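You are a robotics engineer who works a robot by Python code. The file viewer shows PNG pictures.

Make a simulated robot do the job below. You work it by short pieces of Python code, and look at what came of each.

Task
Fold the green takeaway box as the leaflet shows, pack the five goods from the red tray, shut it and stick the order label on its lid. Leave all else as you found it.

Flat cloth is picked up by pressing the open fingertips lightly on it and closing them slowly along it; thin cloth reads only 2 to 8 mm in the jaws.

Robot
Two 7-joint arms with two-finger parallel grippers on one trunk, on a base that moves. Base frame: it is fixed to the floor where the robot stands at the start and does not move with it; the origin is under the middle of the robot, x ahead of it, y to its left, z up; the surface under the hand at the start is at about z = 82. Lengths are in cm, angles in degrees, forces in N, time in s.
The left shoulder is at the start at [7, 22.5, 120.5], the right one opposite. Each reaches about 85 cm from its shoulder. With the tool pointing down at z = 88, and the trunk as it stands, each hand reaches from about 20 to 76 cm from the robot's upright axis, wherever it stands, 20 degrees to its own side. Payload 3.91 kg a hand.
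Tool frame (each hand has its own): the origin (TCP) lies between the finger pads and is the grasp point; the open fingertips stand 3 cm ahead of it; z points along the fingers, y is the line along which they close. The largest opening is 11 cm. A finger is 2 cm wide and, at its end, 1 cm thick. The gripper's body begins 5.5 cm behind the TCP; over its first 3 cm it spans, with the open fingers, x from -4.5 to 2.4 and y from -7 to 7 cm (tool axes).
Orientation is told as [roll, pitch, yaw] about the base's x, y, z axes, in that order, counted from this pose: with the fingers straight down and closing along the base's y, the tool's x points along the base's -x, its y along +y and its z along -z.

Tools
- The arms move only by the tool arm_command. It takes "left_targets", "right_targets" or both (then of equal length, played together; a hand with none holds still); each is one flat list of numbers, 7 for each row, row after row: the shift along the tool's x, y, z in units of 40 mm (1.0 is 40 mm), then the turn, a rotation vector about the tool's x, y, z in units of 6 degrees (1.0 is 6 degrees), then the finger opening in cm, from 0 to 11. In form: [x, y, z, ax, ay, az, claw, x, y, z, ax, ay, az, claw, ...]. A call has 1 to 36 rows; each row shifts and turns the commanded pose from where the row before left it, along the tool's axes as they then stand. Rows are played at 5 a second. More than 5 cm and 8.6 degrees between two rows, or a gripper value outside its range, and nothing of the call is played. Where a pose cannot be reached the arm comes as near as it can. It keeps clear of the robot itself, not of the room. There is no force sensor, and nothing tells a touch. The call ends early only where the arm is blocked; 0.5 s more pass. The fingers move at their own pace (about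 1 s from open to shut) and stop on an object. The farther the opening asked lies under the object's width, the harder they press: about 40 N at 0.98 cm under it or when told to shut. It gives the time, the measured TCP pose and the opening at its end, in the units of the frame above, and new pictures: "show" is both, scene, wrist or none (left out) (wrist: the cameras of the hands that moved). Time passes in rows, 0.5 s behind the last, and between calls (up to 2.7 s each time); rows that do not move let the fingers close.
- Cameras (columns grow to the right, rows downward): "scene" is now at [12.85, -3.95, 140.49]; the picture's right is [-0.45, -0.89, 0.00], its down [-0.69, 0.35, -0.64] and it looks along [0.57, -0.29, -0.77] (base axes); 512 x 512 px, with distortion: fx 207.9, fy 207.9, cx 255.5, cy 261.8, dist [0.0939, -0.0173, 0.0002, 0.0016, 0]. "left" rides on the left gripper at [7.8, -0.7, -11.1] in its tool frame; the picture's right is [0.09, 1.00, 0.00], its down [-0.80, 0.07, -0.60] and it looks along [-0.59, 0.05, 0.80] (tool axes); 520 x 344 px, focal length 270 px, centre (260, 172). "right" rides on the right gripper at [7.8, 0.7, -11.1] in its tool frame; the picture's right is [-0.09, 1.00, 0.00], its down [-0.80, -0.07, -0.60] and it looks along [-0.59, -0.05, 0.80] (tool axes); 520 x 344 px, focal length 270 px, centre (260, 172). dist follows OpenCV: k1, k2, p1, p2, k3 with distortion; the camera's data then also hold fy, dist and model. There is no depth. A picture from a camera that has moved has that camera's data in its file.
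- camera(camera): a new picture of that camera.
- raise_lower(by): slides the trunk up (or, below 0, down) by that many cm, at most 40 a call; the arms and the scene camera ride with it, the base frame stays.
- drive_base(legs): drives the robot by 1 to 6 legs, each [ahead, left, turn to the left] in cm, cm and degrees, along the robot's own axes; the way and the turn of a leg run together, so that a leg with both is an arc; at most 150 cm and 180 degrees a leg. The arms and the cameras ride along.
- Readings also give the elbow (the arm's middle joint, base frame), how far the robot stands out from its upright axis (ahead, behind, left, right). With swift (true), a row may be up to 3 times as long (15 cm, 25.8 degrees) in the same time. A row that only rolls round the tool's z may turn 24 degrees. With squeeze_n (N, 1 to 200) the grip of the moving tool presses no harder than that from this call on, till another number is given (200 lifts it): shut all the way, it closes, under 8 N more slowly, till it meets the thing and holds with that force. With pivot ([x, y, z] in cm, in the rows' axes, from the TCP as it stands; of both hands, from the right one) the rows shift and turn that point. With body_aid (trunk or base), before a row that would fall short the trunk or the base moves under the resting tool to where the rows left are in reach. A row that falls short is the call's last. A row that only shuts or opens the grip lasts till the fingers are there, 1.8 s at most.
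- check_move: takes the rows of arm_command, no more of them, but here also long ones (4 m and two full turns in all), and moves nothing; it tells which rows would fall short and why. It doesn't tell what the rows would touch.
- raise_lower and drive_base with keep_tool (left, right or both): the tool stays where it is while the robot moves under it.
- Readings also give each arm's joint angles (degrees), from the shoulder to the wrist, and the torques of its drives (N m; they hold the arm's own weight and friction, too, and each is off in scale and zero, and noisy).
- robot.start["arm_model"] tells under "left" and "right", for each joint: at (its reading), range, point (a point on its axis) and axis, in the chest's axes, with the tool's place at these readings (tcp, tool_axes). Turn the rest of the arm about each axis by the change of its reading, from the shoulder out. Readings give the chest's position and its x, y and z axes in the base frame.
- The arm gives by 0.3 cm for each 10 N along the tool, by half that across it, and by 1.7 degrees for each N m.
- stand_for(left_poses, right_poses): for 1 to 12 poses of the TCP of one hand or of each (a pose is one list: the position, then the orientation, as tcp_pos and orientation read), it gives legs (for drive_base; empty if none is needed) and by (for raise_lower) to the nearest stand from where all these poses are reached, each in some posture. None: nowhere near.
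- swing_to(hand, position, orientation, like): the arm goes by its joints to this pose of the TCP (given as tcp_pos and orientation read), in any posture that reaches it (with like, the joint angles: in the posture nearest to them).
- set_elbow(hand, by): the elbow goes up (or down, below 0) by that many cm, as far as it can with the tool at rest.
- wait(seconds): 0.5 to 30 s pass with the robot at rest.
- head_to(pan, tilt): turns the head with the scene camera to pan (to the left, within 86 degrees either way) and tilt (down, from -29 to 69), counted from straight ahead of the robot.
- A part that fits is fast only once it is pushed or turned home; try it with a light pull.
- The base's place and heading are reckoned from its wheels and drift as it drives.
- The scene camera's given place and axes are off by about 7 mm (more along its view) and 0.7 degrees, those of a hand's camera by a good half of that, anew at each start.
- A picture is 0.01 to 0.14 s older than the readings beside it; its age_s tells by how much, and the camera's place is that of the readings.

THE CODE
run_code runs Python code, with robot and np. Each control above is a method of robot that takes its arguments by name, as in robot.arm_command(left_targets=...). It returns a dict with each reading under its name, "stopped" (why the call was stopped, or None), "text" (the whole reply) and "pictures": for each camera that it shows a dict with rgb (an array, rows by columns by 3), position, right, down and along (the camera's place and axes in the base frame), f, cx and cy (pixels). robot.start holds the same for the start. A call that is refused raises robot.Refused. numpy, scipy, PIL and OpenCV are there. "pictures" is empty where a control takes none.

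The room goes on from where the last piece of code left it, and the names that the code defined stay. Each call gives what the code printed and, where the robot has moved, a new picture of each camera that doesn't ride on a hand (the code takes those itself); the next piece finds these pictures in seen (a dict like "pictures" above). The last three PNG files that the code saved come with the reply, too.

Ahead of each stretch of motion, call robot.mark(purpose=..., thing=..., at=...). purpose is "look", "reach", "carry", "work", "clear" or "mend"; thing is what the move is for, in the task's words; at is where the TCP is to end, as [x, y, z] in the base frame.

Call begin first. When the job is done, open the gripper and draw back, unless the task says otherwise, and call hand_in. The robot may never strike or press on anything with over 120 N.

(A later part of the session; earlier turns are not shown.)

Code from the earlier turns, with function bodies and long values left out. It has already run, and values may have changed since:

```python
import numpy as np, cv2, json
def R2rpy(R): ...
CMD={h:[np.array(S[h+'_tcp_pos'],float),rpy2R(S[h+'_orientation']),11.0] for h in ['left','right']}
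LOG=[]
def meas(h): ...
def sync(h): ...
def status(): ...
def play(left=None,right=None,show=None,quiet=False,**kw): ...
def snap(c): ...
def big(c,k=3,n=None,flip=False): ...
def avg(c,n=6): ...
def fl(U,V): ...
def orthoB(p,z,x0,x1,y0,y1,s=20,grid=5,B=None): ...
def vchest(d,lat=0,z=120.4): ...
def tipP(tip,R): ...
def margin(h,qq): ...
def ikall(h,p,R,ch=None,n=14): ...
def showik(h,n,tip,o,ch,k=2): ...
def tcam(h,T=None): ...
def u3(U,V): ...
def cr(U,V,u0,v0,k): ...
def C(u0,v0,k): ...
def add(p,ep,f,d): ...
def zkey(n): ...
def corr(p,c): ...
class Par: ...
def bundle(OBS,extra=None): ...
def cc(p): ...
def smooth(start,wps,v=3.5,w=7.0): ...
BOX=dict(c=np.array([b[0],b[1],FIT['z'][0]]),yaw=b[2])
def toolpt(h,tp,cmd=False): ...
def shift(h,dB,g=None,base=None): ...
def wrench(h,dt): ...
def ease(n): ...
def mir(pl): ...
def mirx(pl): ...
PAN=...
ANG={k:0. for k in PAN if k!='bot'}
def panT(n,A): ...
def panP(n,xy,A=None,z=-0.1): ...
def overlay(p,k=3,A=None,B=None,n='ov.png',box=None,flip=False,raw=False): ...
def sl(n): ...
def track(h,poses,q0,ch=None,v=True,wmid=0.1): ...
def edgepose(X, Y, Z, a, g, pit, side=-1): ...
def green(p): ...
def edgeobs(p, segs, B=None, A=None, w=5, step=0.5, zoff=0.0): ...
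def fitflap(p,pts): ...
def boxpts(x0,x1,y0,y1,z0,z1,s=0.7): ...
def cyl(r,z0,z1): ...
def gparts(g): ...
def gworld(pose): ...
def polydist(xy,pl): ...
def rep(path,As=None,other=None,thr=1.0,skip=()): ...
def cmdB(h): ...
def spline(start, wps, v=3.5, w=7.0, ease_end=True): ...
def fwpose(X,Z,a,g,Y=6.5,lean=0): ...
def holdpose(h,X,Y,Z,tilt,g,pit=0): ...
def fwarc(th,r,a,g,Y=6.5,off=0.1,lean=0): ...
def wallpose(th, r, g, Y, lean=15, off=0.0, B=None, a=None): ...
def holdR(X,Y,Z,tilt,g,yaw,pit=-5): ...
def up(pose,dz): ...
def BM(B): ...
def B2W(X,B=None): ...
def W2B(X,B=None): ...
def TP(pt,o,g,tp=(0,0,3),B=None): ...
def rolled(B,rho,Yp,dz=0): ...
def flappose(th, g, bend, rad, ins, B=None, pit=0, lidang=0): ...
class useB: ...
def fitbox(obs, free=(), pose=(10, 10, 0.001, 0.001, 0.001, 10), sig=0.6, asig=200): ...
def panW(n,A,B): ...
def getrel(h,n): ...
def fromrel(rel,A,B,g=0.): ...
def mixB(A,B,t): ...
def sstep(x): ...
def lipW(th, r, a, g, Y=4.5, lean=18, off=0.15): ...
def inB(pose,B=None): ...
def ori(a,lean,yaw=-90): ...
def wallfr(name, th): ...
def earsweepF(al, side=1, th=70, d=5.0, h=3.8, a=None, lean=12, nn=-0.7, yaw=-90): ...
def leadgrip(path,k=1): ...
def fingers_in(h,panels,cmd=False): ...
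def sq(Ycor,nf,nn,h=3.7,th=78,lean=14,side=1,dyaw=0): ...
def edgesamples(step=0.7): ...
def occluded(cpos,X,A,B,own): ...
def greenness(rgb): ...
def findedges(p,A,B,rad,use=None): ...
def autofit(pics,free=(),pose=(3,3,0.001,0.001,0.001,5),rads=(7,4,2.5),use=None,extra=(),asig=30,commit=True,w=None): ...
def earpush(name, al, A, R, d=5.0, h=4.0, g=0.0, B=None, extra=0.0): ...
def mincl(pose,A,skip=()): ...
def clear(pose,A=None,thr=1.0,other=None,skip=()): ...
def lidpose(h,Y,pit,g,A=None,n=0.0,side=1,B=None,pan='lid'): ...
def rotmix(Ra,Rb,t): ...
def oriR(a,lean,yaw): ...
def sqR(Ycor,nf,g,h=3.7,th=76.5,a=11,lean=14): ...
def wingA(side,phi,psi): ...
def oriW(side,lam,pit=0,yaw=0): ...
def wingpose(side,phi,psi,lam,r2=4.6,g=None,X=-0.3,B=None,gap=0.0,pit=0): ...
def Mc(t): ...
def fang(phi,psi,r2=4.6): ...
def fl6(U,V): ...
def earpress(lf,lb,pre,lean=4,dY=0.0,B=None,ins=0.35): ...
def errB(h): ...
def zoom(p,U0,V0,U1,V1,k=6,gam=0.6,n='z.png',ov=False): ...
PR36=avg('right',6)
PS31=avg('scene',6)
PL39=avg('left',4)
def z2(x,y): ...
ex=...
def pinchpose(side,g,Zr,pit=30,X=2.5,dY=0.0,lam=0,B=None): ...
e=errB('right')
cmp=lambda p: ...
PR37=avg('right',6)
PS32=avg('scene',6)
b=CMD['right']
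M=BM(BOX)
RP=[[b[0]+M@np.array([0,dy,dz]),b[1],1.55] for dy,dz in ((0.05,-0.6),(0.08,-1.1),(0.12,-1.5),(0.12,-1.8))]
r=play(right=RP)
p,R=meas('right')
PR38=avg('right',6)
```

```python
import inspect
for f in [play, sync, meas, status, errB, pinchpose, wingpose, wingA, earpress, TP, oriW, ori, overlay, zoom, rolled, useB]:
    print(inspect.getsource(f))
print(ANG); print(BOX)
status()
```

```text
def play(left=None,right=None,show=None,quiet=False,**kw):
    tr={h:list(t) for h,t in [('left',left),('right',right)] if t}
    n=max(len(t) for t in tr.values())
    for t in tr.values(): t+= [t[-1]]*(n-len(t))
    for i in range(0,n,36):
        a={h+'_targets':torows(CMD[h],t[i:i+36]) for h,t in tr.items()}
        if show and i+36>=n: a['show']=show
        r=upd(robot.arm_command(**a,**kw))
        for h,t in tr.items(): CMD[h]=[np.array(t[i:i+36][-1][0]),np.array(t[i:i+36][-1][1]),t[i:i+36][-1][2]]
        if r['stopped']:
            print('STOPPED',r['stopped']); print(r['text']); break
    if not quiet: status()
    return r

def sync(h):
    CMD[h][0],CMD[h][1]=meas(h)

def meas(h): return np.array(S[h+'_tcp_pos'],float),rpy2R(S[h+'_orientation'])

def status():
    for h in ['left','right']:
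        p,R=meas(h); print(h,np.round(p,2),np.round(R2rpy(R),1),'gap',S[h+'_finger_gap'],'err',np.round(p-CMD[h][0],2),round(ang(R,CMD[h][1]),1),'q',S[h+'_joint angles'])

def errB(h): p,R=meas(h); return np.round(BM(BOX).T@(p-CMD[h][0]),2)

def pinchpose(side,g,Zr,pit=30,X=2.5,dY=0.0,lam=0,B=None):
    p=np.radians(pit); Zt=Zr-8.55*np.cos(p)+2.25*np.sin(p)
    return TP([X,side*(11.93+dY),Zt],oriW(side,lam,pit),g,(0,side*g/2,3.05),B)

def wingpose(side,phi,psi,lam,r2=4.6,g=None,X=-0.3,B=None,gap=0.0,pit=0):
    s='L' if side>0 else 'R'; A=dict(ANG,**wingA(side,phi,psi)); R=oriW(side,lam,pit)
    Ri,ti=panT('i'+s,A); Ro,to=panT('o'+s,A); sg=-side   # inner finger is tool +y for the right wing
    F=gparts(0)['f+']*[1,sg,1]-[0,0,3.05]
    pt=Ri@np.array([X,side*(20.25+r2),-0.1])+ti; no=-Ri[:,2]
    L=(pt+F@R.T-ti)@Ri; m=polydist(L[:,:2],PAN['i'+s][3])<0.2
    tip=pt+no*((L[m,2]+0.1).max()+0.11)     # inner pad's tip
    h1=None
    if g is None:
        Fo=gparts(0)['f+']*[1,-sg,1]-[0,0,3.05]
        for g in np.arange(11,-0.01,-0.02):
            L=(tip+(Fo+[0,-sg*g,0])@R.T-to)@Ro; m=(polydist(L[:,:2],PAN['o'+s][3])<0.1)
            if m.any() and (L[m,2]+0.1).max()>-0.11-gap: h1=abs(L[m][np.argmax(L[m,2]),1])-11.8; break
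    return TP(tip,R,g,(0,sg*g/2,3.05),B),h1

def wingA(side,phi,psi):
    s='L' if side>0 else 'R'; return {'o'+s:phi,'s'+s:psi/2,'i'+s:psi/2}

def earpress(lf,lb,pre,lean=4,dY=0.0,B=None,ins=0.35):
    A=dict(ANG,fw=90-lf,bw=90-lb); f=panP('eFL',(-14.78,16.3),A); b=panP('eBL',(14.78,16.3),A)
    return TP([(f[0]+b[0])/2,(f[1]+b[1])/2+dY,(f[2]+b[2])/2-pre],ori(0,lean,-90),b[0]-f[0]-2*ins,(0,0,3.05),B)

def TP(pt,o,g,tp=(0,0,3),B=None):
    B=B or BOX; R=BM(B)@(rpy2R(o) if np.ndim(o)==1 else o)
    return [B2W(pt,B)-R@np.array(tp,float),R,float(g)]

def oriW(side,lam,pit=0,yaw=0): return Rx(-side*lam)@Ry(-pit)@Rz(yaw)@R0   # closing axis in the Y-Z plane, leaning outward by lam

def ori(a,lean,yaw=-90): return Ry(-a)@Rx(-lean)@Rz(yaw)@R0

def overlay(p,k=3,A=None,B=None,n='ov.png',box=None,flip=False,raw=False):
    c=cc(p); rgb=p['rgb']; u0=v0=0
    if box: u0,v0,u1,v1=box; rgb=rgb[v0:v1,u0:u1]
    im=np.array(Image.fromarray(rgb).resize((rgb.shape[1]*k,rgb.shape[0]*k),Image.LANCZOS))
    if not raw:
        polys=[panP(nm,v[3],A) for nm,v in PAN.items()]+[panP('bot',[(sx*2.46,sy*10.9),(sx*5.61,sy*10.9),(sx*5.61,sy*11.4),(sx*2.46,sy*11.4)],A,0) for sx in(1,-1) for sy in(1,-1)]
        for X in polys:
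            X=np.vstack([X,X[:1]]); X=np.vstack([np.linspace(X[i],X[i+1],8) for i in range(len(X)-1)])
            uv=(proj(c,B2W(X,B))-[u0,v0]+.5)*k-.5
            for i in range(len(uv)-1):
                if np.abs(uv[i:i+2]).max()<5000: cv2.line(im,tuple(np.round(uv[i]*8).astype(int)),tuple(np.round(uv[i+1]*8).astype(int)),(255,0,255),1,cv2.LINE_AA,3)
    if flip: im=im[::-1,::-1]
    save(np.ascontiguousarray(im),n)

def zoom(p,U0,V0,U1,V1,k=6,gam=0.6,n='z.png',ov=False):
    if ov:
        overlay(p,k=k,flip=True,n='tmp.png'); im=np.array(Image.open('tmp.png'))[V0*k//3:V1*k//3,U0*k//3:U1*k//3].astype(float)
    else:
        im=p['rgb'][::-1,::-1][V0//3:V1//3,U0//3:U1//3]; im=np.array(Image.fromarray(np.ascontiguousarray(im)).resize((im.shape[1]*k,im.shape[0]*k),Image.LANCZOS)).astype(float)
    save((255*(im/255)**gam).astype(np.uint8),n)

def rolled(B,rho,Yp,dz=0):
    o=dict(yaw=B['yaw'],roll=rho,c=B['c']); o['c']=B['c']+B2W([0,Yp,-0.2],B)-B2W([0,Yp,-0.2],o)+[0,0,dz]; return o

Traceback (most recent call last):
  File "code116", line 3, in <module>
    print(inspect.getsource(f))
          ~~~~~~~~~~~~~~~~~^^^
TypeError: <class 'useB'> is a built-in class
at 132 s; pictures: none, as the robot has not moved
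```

```python
print(ANG); print(BOX)
status(); print(errB('right'),errB('left'))
print(PAN)
PS40=avg('scene',4); PR40=avg('right',4); PL40=avg('left',4)
overlay(PS40,k=7,box=(150,160,370,350),n='a.png',raw=True)
overlay(PR40,k=3,flip=True,n='b.png',raw=True)
overlay(PL40,k=3,flip=True,n='c.png',raw=True)
```

```text
{'fw': np.float64(87.41799832168725), 'bw': np.float64(88.56176473406835), 'lid': np.float64(-0.8593507876124893), 'tuck': 0, 'dL': 0.0, 'dR': 0, 'eBL': np.float64(88.25508195620351), 'eBR': 86, 'eFL': np.float64(88.69057971287945), 'eFR': 88, 'oL': 0, 'sL': 0.0, 'iL': 0.0, 'oR': np.float64(89.87096150141801), 'sR': 45, 'iR': 131}
{'yaw': np.float64(-25.89419622212121), 'roll': 0.0, 'c': array([ 41.73, -27.7 ,  82.25]), 'pitch': 0.0}
left [ 46.99 -17.24  92.35] [   0.7   -4.2 -116. ] gap 4.4 err [ 0.18 -0.13  0.42] 0.8 q [104.3, 34.8, -112.3, 105.1, -69.3, 8.5, 69.9]
right [ 37.73 -38.05  86.69] [  0.1 -29.7 -26. ] gap 1.68 err [0.06 0.25 0.7 ] 0.3 q [92.1, 34.3, -113.7, 115.3, -61.7, -36.9, 166.2]
[-0.05  0.25  0.7 ] [ 0.21 -0.04  0.42]
{'bot': (None, None, None, [(-7.7, -11.8), (-7.7, 11.8), (7.7, 11.8), (7.7, -11.8)]), 'fw': ('bot', (-7.7, 0), (0, 1), [(-7.7, -11.55), (-15.24, -11.55), (-15.24, -1.09), (-14.2, 0), (-15.24, 1.09), (-15.24, 11.55), (-7.7, 11.55)]), 'bw': ('bot', (7.7, 0), (0, -1), [(7.7, -11.55), (15.4, -11.55), (15.4, 11.55), (7.7, 11.55)]), 'lid': ('bw', (15.4, 0), (0, -1), [(15.4, -10.78), (30.15, -10.78), (30.15, 10.78), (15.4, 10.78)]), 'tuck': ('lid', (30.25, 0), (0, -1), [(30.25, -10.25), (35.7, -10.15), (37.0, -9.5), (37.5, -8.2), (37.5, 8.2), (37.0, 9.5), (35.7, 10.15), (30.25, 10.25)]), 'dL': ('lid', (0, 10.78), (1, 0), [(15.5, 10.78), (16.3, 13.0), (18.4, 15.5), (21.7, 17.5), (27.05, 17.5), (29.45, 10.78)]), 'dR': ('lid', (0, -10.78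), (-1, 0), [(15.5, -10.78), (16.3, -13.0), (18.4, -15.5), (21.7, -17.5), (27.05, -17.5), (29.45, -10.78)]), 'eBL': ('bw', (0, 11.5), (1, 0), [(7.95, 11.5), (7.95, 18.3), (8.25, 18.65), (13.48, 18.65), (14.78, 16.3), (15.1, 11.5)]), 'eBR': ('bw', (0, -11.5), (-1, 0), [(7.95, -11.5), (7.95, -18.3), (8.25, -18.65), (13.48, -18.65), (14.78, -16.3), (15.1, -11.5)]), 'eFL': ('fw', (0, 11.5), (1, 0), [(-7.95, 11.5), (-7.95, 18.3), (-8.25, 18.65), (-13.48, 18.65), (-14.78, 16.3), (-15.1, 11.5)]), 'eFR': ('fw', (0, -11.5), (-1, 0), [(-7.95, -11.5), (-7.95, -18.3), (-8.25, -18.65), (-13.48, -18.65), (-14.78, -16.3), (-15.1, -11.5)]), 'oL': ('bot', (0, 11.8), (1, 0), [(-7.74, 11.8), (-7.74, 19.54), (7.74, 19.54), (7.74, 11.8)]), 'sL': ('oL', (0, 19.54), (1, 0), [(-7.35, 19.54), (-7.35, 20.25), (7.35, 20.25), (7.35, 19.54)]), 'iL': ('sL', (0, 20.25), (1, 0), [(-7.35, 20.25), (-7.06, 27.6), (-5.5, 27.6), (-5.3, 27.92), (-2.8, 27.92), (-2.6, 27.6), (2.6, 27.6), (2.8, 27.92), (5.3, 27.92), (5.5, 27.6), (7.06, 27.6), (7.35, 20.25)]), 'oR': ('bot', (0, -11.8), (-1, 0), [(-7.74, -11.8), (-7.74, -19.54), (7.74, -19.54), (7.74, -11.8)]), 'sR': ('oR', (0, -19.54), (-1, 0), [(-7.35, -19.54), (-7.35, -20.25), (7.35, -20.25), (7.35, -19.54)]), 'iR': ('sR', (0, -20.25), (-1, 0), [(-7.35, -20.25), (-7.06, -27.6), (-5.5, -27.6), (-5.3, -27.92), (-2.8, -27.92), (-2.6, -27.6), (2.6, -27.6), (2.8, -27.92), (5.3, -27.92), (5.5, -27.6), (7.06, -27.6), (7.35, -20.25)])}
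at 132 s; pictures: a.png, b.png, c.png
```

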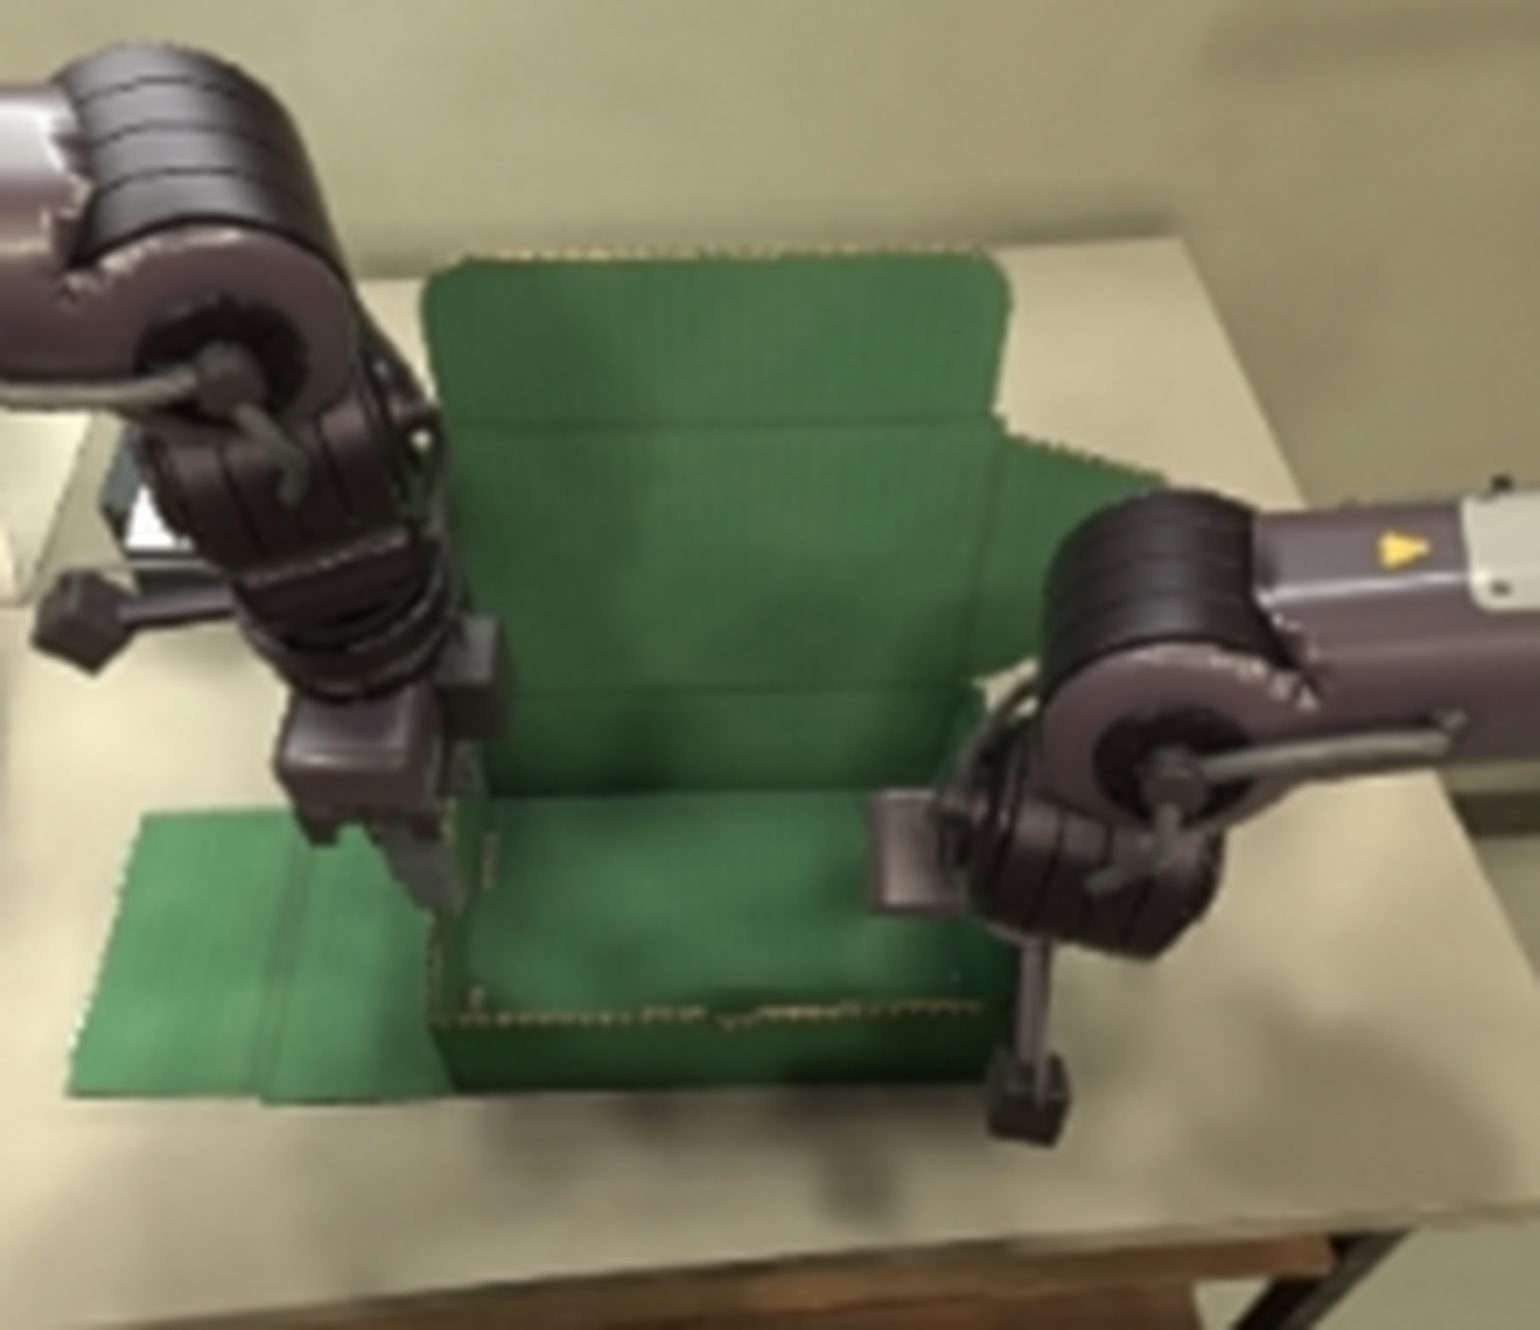

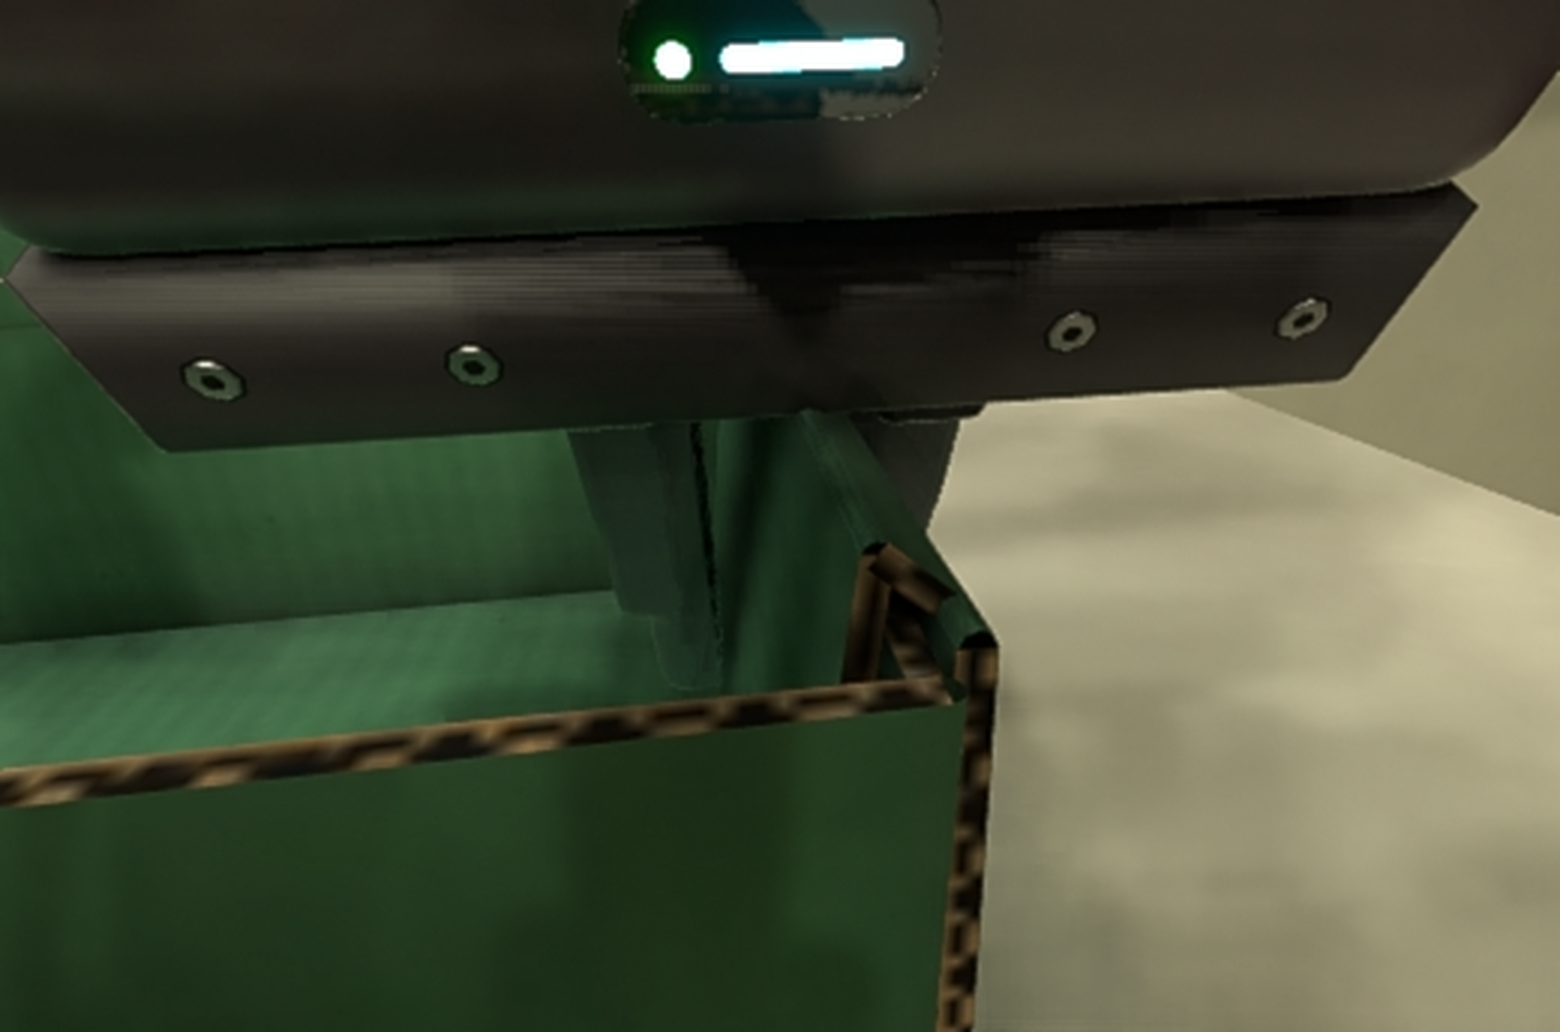

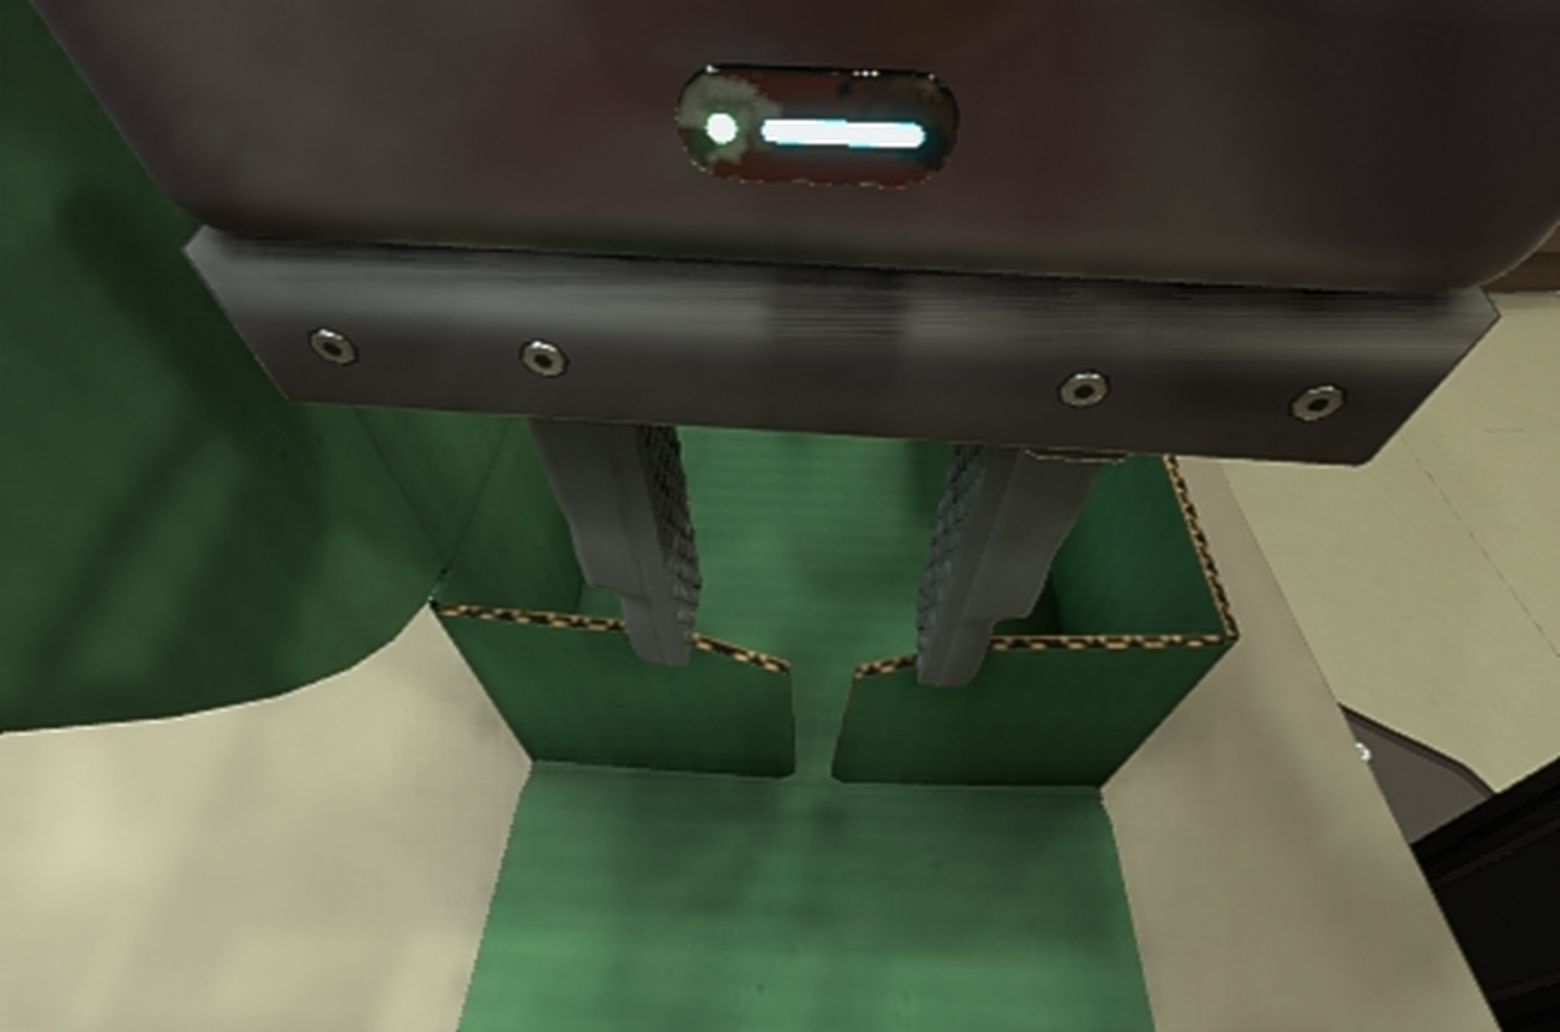

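```python
def tpB(pose,tp): return W2B(pose[0]+pose[1]@np.array(tp,float))
for nm,pose,g in [('cmd',CMD['right'],CMD['right'][2]),('meas',meas('right'),1.68)]:
    print(nm,'outer pad tip',tpB(pose,(0,-g/2,3.05)).round(2),'inner',tpB(pose,(0,g/2,3.05)).round(2),'rail',tpB(pose,(2.25,0,-5.5)).round(2), np.round(R2rpy(BM(BOX).T@pose[1]),1))
print(LOG[-3:] if len(LOG)<5000 else '')
```

```text
cmd outer pad tip [  2.5  -12.09   1.1 ] inner [  2.5  -10.54   1.1 ] rail [ -3.72 -11.31   7.38] [ -0. -30.   0.]
meas outer pad tip [  2.43 -11.89   1.79] inner [  2.43 -10.21   1.79] rail [ -3.76 -11.06   8.1 ] [  0.1 -29.7  -0.1]
[{'stopped': None, 'text': "clock: 129.4\nleft_tcp_pos: [46.96, -17.25, 92.36]\nleft_orientation: [0.6, -4.2, -116.0]\nleft_finger_gap: 4.38\nleft_joint angles: [104.4, 34.9, -112.2, 105.4, -69.4, 8.6, 70.1]\nleft_joint torques: [11.68, -1.0, 5.76, -1.43, 0.06, -0.3, -0.06]\nleft_elbow: [45.71, 12.6, 126.77]\nright_tcp_pos: [37.13, -37.77, 88.43]\nright_orientation: [8.4, -18.0, -28.5]\nright_finger_gap: 2.95\nright_joint angles: [95.0, 40.6, -110.4, 115.2, -59.5, -18.8, 161.6]\nright_joint torques: [16.32, 1.64, 7.69, -0.22, 0.07, -0.55, -0.02]\nright_elbow: [10.11, -57.95, 122.18]\nright joints allow a turn about the tool's z of: [10.0, -350.0]\ntrunk travel left (down, up): [-70.2, 23.8]\nrobot x, y, heading: [-0.01, -7.71, -25.9]\nstands out: [51.7, 26.5, 45.5, 47.9]\nchest position: [0.31, -7.91, 120.97]\nchest axes: [[0.8978, -0.4403, -0.0024], [0.4403, 0.8978, -0.0002], [0.0022, -0.0009, 1.0]]\nhead pan, tilt: [0.0, 51.9]", 'clock': 129.4, 'left_tcp_pos': [46.96, -17.25, 92.36], 'left_orientation': [0.6, -4.2, -116.0], 'left_finger_gap': 4.38, 'left_joint angles': [104.4, 34.9, -112.2, 105.4, -69.4, 8.6, 70.1], 'left_joint torques': [11.68, -1.0,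 5.76, -1.43, 0.06, -0.3, -0.06], 'left_elbow': [45.71, 12.6, 126.77], 'right_tcp_pos': [37.13, -37.77, 88.43], 'right_orientation': [8.4, -18.0, -28.5], 'right_finger_gap': 2.95, 'right_joint angles': [95.0, 40.6, -110.4, 115.2, -59.5, -18.8, 161.6], 'right_joint torques': [16.32, 1.64, 7.69, -0.22, 0.07, -0.55, -0.02], 'right_elbow': [10.11, -57.95, 122.18], "right joints allow a turn about the tool's z of": [10.0, -350.0], 'trunk travel left (down, up)': [-70.2, 23.8], 'robot x, y, heading': [-0.01, -7.71, -25.9], 'stands out': [51.7, 26.5, 45.5, 47.9], 'chest position': [0.31, -7.91, 120.97], 'chest axes': [[0.8978, -0.4403, -0.0024], [0.4403, 0.8978, -0.0002], [0.0022, -0.0009, 1.0]], 'head pan, tilt': [0.0, 51.9]}, {'stopped': None, 'text': "clock: 130.2\nleft_tcp_pos: [46.99, -17.25, 92.36]\nleft_orientation: [0.8, -4.1, -116.0]\nleft_finger_gap: 4.39\nleft_joint angles: [104.4, 34.9, -112.2, 105.3, -69.4, 8.5, 70.0]\nleft_joint torques: [10.8, -1.74, 5.82, -1.08, 0.19, 0.23, -0.12]\nleft_elbow: [45.71, 12.6, 126.77]\nright_tcp_pos: [37.44, -38.17, 87.82]\nright_orientation: [0.2, -29.7, -25.4]\nright_finger_gap: 1.42\nright_joint angles: [94.3, 34.9, -113.6, 117.2, -63.0, -35.5, 167.2]\nright_joint torques: [16.41, 1.88, 7.06, -1.3, -0.06, -1.02, 0.06]\nright_elbow: [12.33, -56.38, 122.09]\nright joints allow a turn about the tool's z of: [10.0, -360.0]\ntrunk travel left (down, up): [-70.2, 23.8]\nrobot x, y, heading: [-0.01, -7.72, -25.9]\nstands out: [51.8, 26.5, 45.5, 45.5]\nchest position: [0.36, -7.83, 120.9]\nchest axes: [[0.8977, -0.4407, -0.002], [0.4407, 0.8977, 0.0001], [0.0017, -0.001, 1.0]]\nhead pan, tilt: [0.0, 51.9]", 'clock': 130.2, 'left_tcp_pos': [46.99, -17.25, 92.36], 'left_orientation': [0.8, -4.1, -116.0], 'left_finger_gap': 4.39, 'left_joint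 angles': [104.4, 34.9, -112.2, 105.3, -69.4, 8.5, 70.0], 'left_joint torques': [10.8, -1.74, 5.82, -1.08, 0.19, 0.23, -0.12], 'left_elbow': [45.71, 12.6, 126.77], 'right_tcp_pos': [37.44, -38.17, 87.82], 'right_orientation': [0.2, -29.7, -25.4], 'right_finger_gap': 1.42, 'right_joint angles': [94.3, 34.9, -113.6, 117.2, -63.0, -35.5, 167.2], 'right_joint torques': [16.41, 1.88, 7.06, -1.3, -0.06, -1.02, 0.06], 'right_elbow': [12.33, -56.38, 122.09], "right joints allow a turn about the tool's z of": [10.0, -360.0], 'trunk travel left (down, up)': [-70.2, 23.8], 'robot x, y, heading': [-0.01, -7.72, -25.9], 'stands out': [51.8, 26.5, 45.5, 45.5], 'chest position': [0.36, -7.83, 120.9], 'chest axes': [[0.8977, -0.4407, -0.002], [0.4407, 0.8977, 0.0001], [0.0017, -0.001, 1.0]], 'head pan, tilt': [0.0, 51.9]}, {'stopped': None, 'text': "clock: 131.7\nleft_tcp_pos: [46.99, -17.24, 92.35]\nleft_orientation: [0.7, -4.2, -116.0]\nleft_finger_gap: 4.4\nleft_joint angles: [104.3, 34.8, -112.3, 105.1, -69.3, 8.5, 69.9]\nleft_joint torques: [11.01, -2.25, 5.86, -1.14, -0.12, 0.27, -0.03]\nleft_elbow: [45.59, 12.47, 126.67]\nright_tcp_pos: [37.73, -38.05, 86.69]\nright_orientation: [0.1, -29.7, -26.0]\nright_finger_gap: 1.68\nright_joint angles: [92.1, 34.3, -113.7, 115.3, -61.7, -36.9, 166.2]\nright_joint torques: [10.72, 0.17, 3.27, -1.09, -0.05, 0.03, -0.01]\nright_elbow: [13.13, -56.27, 120.97]\nright joints allow a turn about the tool's z of: [10.0, -350.0]\ntrunk travel left (down, up): [-70.2, 23.8]\nrobot x, y, heading: [-0.01, -7.72, -25.9]\nstands out: [51.8, 26.5, 45.5, 45.2]\nchest position: [0.4, -7.95, 120.94]\nchest axes: [[0.8978, -0.4405, -0.0011], [0.4405, 0.8978, -0.0001], [0.001, -0.0004, 1.0]]\nhead pan, tilt: [0.0, 51.9]", 'clock': 131.7, 'left_tcp_pos': [46.99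, -17.24, 92.35], 'left_orientation': [0.7, -4.2, -116.0], 'left_finger_gap': 4.4, 'left_joint angles': [104.3, 34.8, -112.3, 105.1, -69.3, 8.5, 69.9], 'left_joint torques': [11.01, -2.25, 5.86, -1.14, -0.12, 0.27, -0.03], 'left_elbow': [45.59, 12.47, 126.67], 'right_tcp_pos': [37.73, -38.05, 86.69], 'right_orientation': [0.1, -29.7, -26.0], 'right_finger_gap': 1.68, 'right_joint angles': [92.1, 34.3, -113.7, 115.3, -61.7, -36.9, 166.2], 'right_joint torques': [10.72, 0.17, 3.27, -1.09, -0.05, 0.03, -0.01], 'right_elbow': [13.13, -56.27, 120.97], "right joints allow a turn about the tool's z of": [10.0, -350.0], 'trunk travel left (down, up)': [-70.2, 23.8], 'robot x, y, heading': [-0.01, -7.72, -25.9], 'stands out': [51.8, 26.5, 45.5, 45.2], 'chest position': [0.4, -7.95, 120.94], 'chest axes': [[0.8978, -0.4405, -0.0011], [0.4405, 0.8978, -0.0001], [0.001, -0.0004, 1.0]], 'head pan, tilt': [0.0, 51.9]}]
at 132 s; pictures: none, as the robot has not moved
```

```python
def pinch2(side,g,Zr,Yc=11.45,**k): return pinchpose(side,g,Zr,dY=Yc+g/2-11.93,**k)
tr=[pinch2(-1,1.1,7.75,11.3),pinch2(-1,0.7,7.8,11.38),pinch2(-1,0.6,7.8,11.45),pinch2(-1,0.6,7.8,11.45)]
robot.mark(purpose='work',thing='right inner wall of the green box',at=list(map(float,tr[-1][0])))
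r=play(right=tr); print(errB('right'),errB('left'))
PR41=avg('right',4); overlay(PR41,k=3,flip=True,n='b.png',raw=True)
print(r['text'][-600:])
```

```text
left [ 46.98 -17.27  92.35] [   0.6   -4.1 -116. ] gap 4.39 err [ 0.17 -0.16  0.42] 0.6 q [104.4, 34.9, -112.2, 105.3, -69.4, 8.5, 70.0]
right [ 37.57 -38.39  86.5 ] [  0.1 -29.5 -25.3] gap 0.96 err [-0.04  0.04  0.09] 0.8 q [92.2, 35.2, -113.8, 115.8, -61.4, -36.7, 165.1]
[-0.05  0.02  0.09] [ 0.22 -0.07  0.42]
37.57, -38.39, 86.5]
right_orientation: [0.1, -29.5, -25.3]
right_finger_gap: 0.96
right_joint angles: [92.2, 35.2, -113.8, 115.8, -61.4, -36.7, 165.1]
right_joint torques: [14.01, -0.29, 7.13, 0.61, 1.14, -0.38, 0.13]
right_elbow: [12.43, -56.44, 120.94]
right joints allow a turn about the tool's z of: [10.0, -350.0]
trunk travel left (down, up): [-70.2, 23.8]
robot x, y, heading: [-0.01, -7.72, -25.9]
stands out: [51.8, 26.5, 45.4, 45.7]
chest position: [0.28, -7.88, 120.86]
chest axes: [[0.8978, -0.4405, -0.0021], [0.4405, 0.8978, 0.0005], [0.0016, -0.0014, 1.0]]
head pan, tilt: [0.0, 51.9]
at 133 s; pictures: scene, b.png
```

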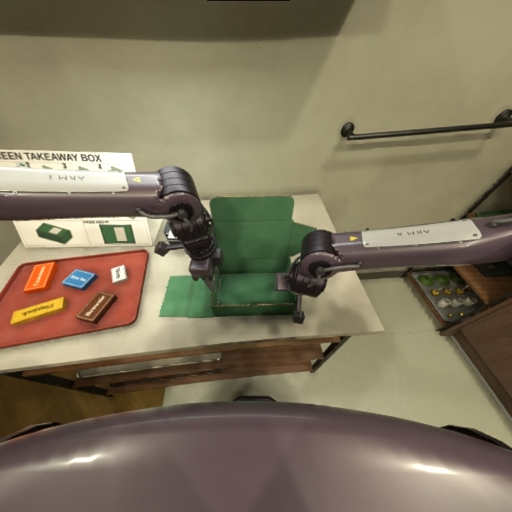

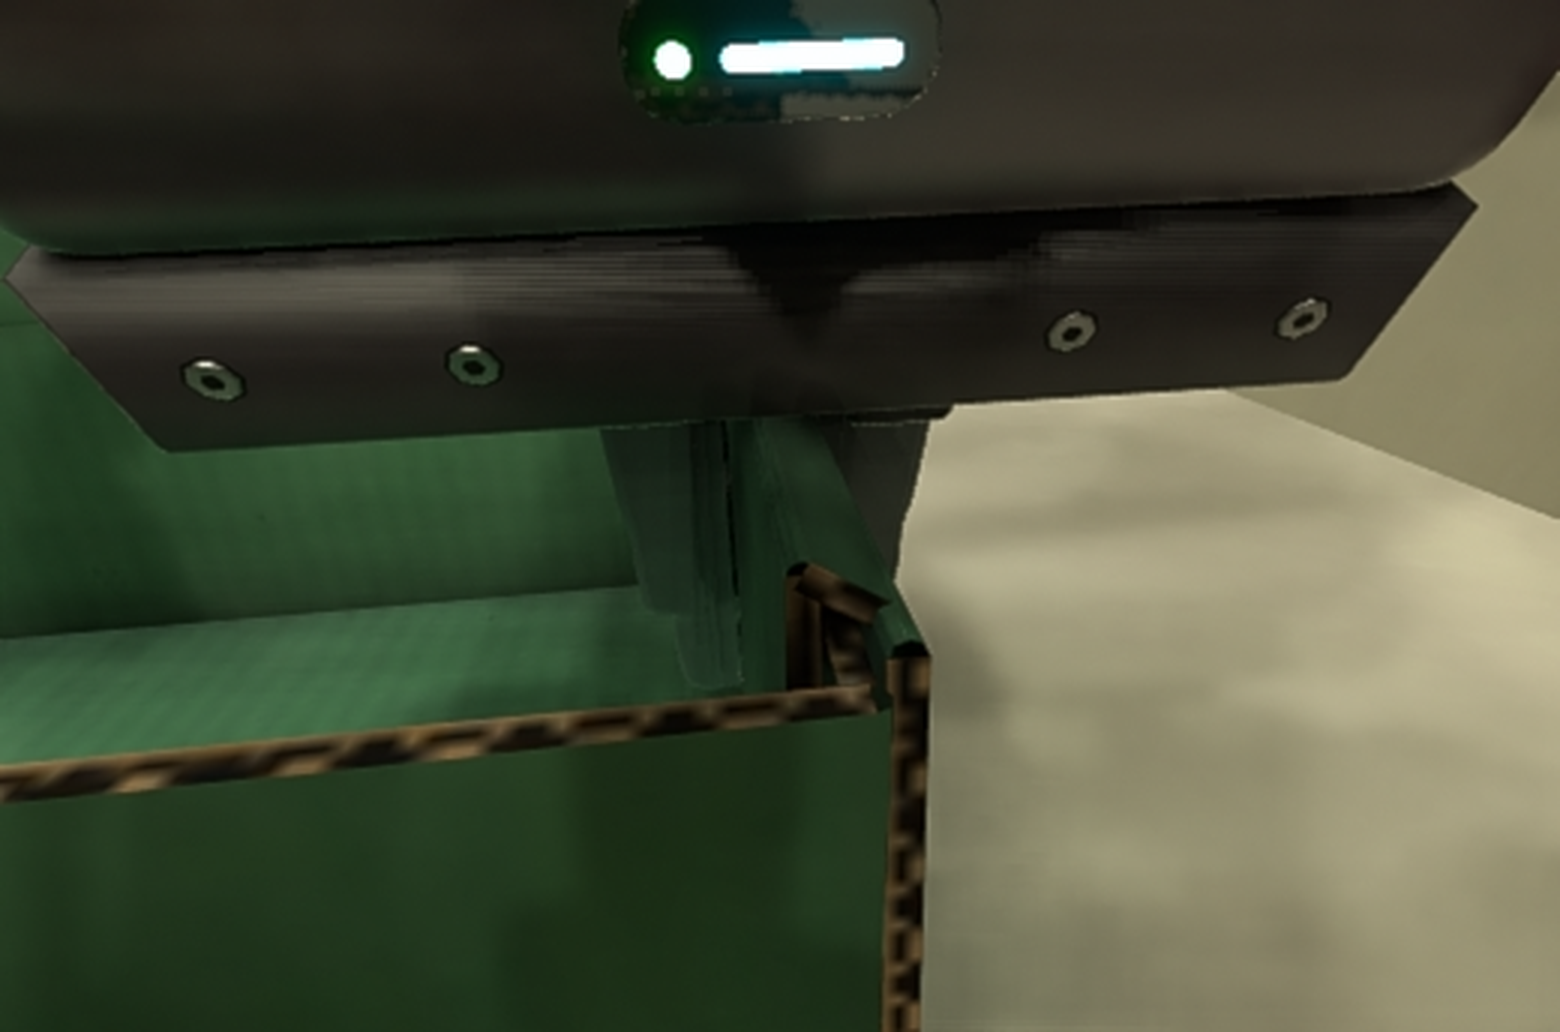

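```python
tr=[pinch2(-1,0.6,7.4),pinch2(-1,0.6,7.05),pinch2(-1,0.6,7.05)]
robot.mark(purpose='work',thing='right inner wall of the green box',at=list(map(float,tr[-1][0])))
r=play(right=tr); print(errB('right'),errB('left'), tpB(meas('right'),(2.25,0,-5.5)).round(2))
PR42=avg('right',4); overlay(PR42,k=3,flip=True,n='b.png',raw=True)
print([k for k in r.keys()]); print(r['text'][:200])
```

```text
left [ 46.97 -17.27  92.35] [   0.7   -4.1 -116. ] gap 4.37 err [ 0.16 -0.16  0.42] 0.7 q [104.3, 34.8, -112.3, 105.0, -69.3, 8.5, 69.9]
right [ 37.57 -38.41  86.46] [ -0.  -29.7 -25.5] gap 0.92 err [-0.04  0.02  0.8 ] 0.5 q [91.9, 35.2, -113.8, 115.5, -61.1, -37.0, 164.7]
[-0.04 -0.    0.8 ] [ 0.21 -0.07  0.42] [ -3.75 -11.48   7.87]
['stopped', 'text', 'clock', 'left_tcp_pos', 'left_orientation', 'left_finger_gap', 'left_joint angles', 'left_joint torques', 'left_elbow', 'right_tcp_pos', 'right_orientation', 'right_finger_gap', 'right_joint angles', 'right_joint torques', 'right_elbow', "right joints allow a turn about the tool's z of", 'trunk travel left (down, up)', 'robot x, y, heading', 'stands out', 'chest position', 'chest axes', 'head pan, tilt', 'pictures']
clock: 133.7
left_tcp_pos: [46.97, -17.27, 92.35]
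left_orientation: [0.7, -4.1, -116.0]
left_finger_gap: 4.37
left_joint angles: [104.3, 34.8, -112.3, 105.0, -69.3, 8.5, 69.9]
left_joint torques: [10.
at 134 s; pictures: scene, b.png
```

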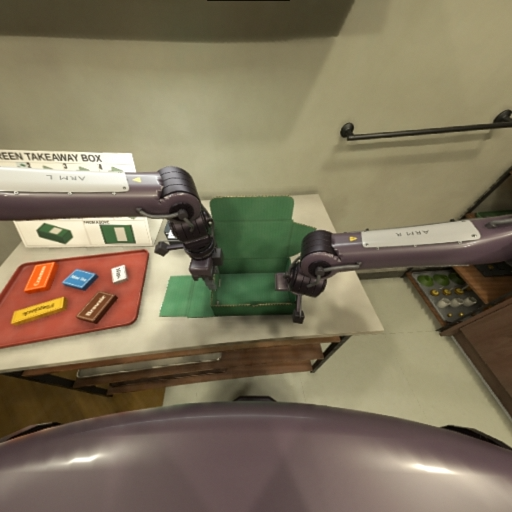

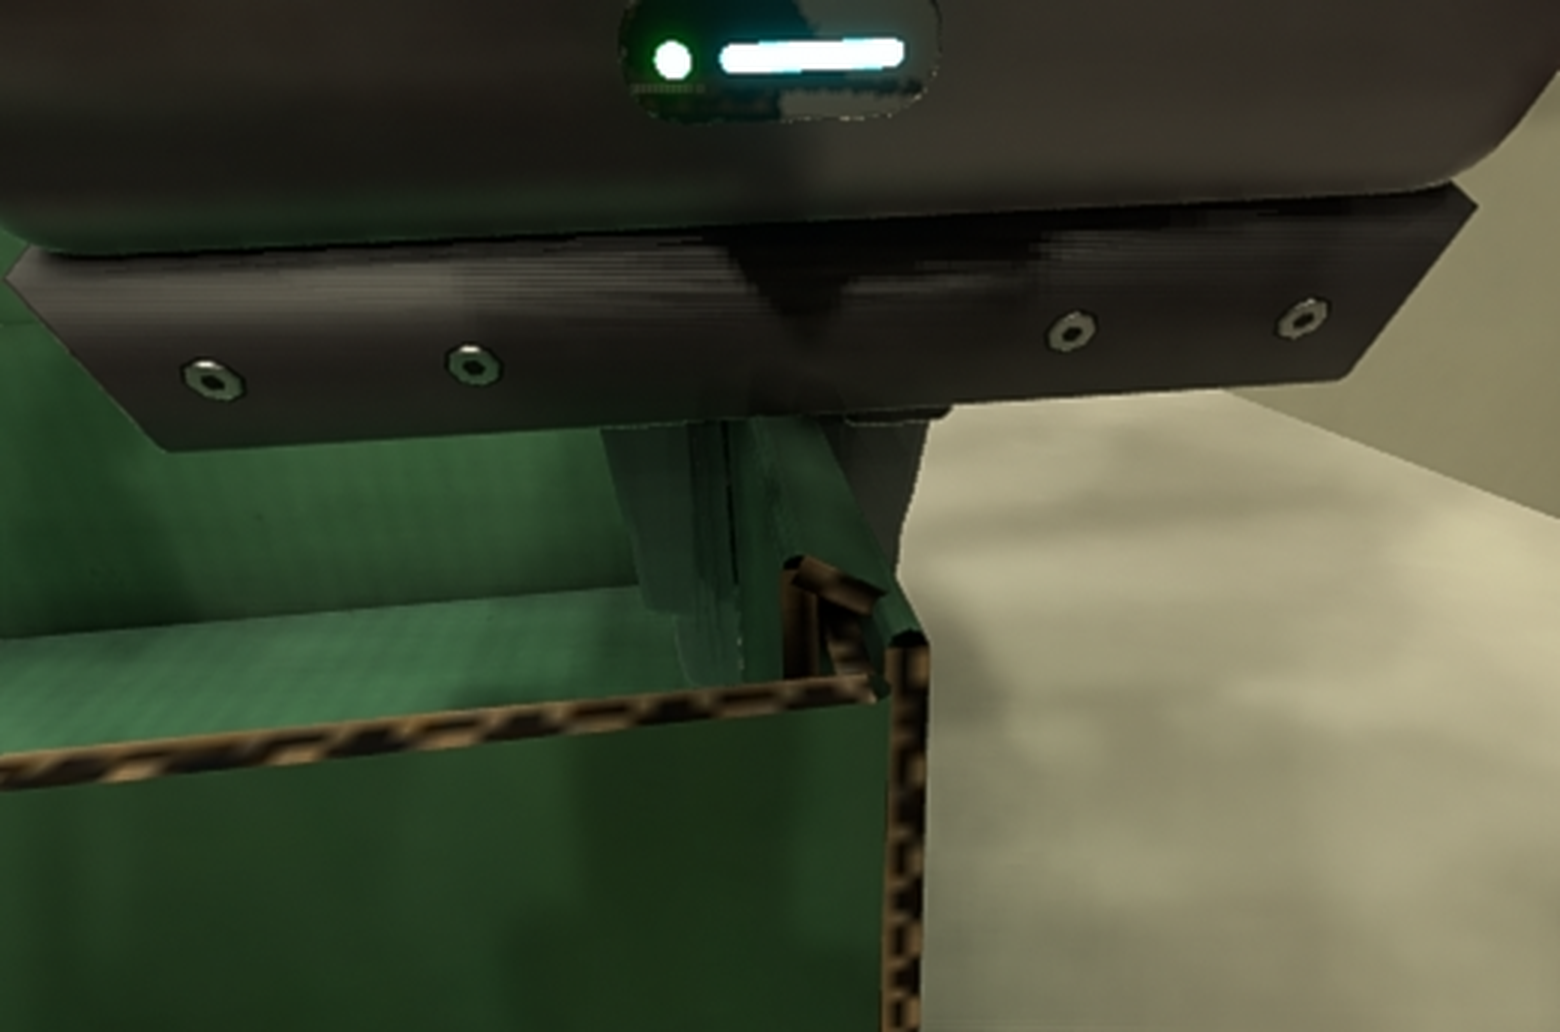

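```python
tr=[pinch2(-1,1.4,8.0,11.3),pinch2(-1,2.2,8.5,11.1)]
robot.mark(purpose='work',thing='right inner wall of the green box (check that the tabs hold)',at=list(map(float,tr[-1][0])))
r=play(right=tr); print(errB('right'),errB('left'), tpB(meas('right'),(2.25,0,-5.5)).round(2))
PR43=avg('right',4); overlay(PR43,k=3,flip=True,n='b.png',raw=True)
```

```text
left [ 47.   -17.25  92.36] [   0.6   -4.3 -116. ] gap 4.42 err [ 0.19 -0.14  0.43] 0.7 q [104.5, 34.9, -112.2, 105.4, -69.4, 8.6, 70.0]
right [ 37.73 -38.01  87.02] [  0.3 -30.1 -26.1] gap 2.27 err [-0.03  0.1  -0.09] 0.3 q [92.1, 34.4, -112.8, 116.0, -63.0, -37.4, 167.1]
[-0.07  0.08 -0.09] [ 0.23 -0.04  0.43] [ -3.8  -11.03   8.4 ]
at 135 s; pictures: scene, b.png
```

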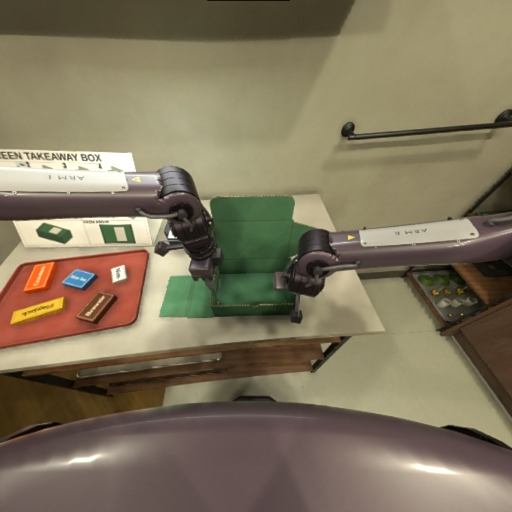

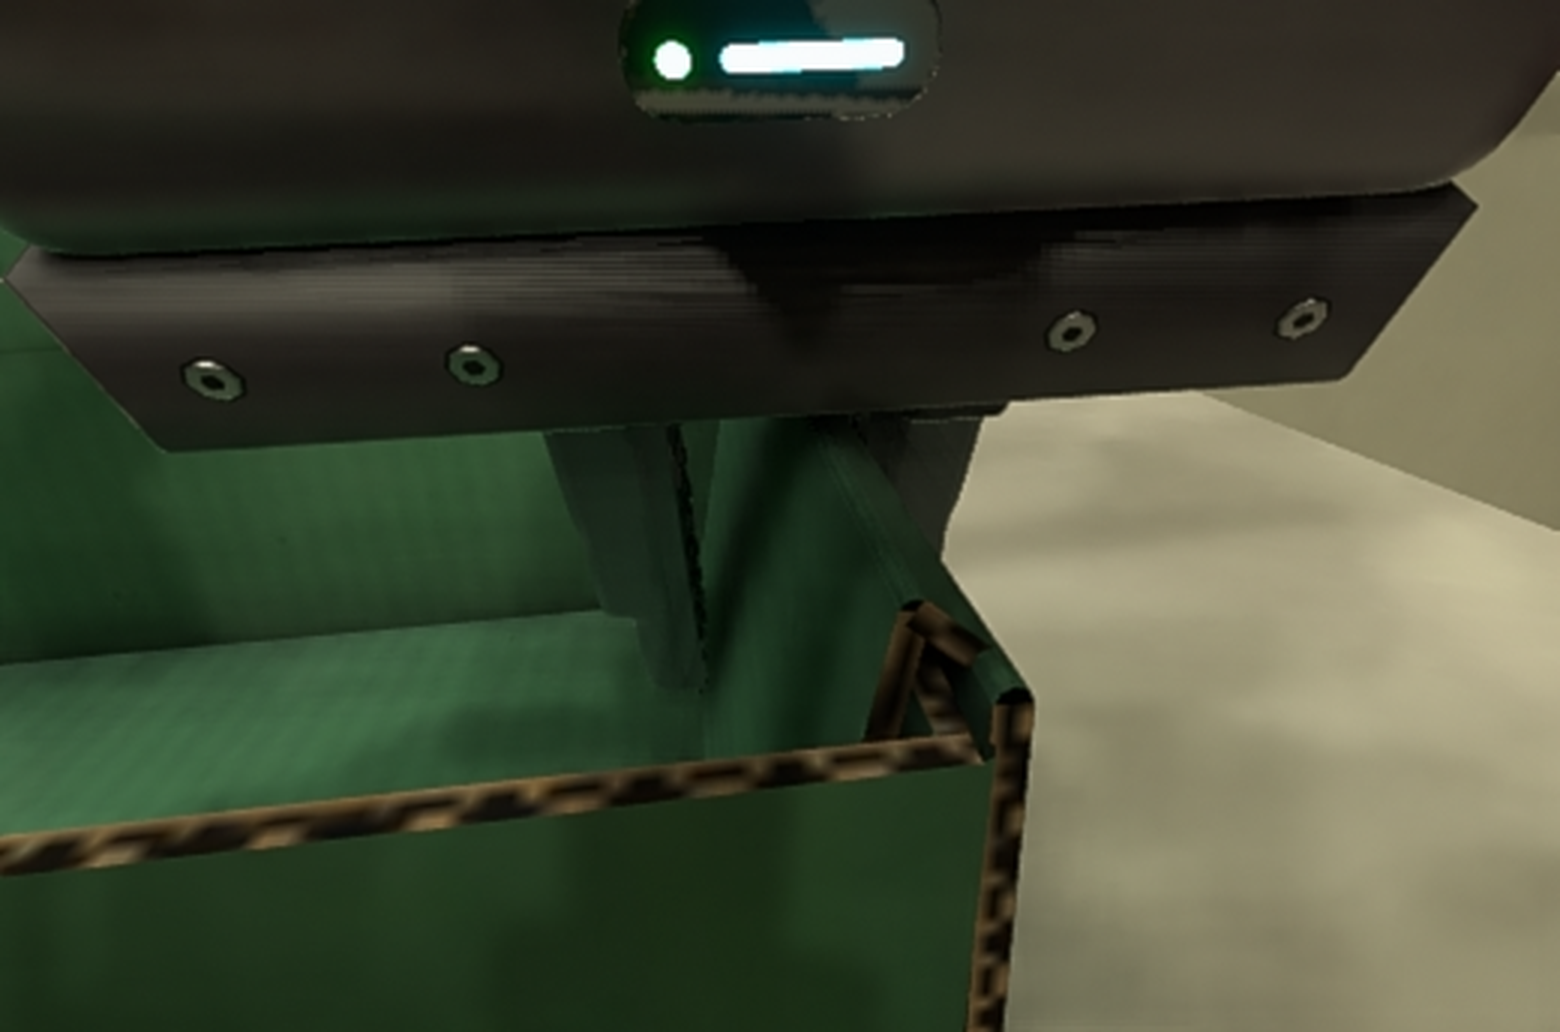

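```python
zoom(PR42,690,480,990,780,k=12,gam=0.55,n='a.png')
zoom(PR43,780,520,1080,820,k=12,gam=0.55,n='b.png')
zoom(PR40,750,480,1050,780,k=12,gam=0.55,n='c.png')
```

```text
at 135 s; pictures: a.png, b.png, c.png
```

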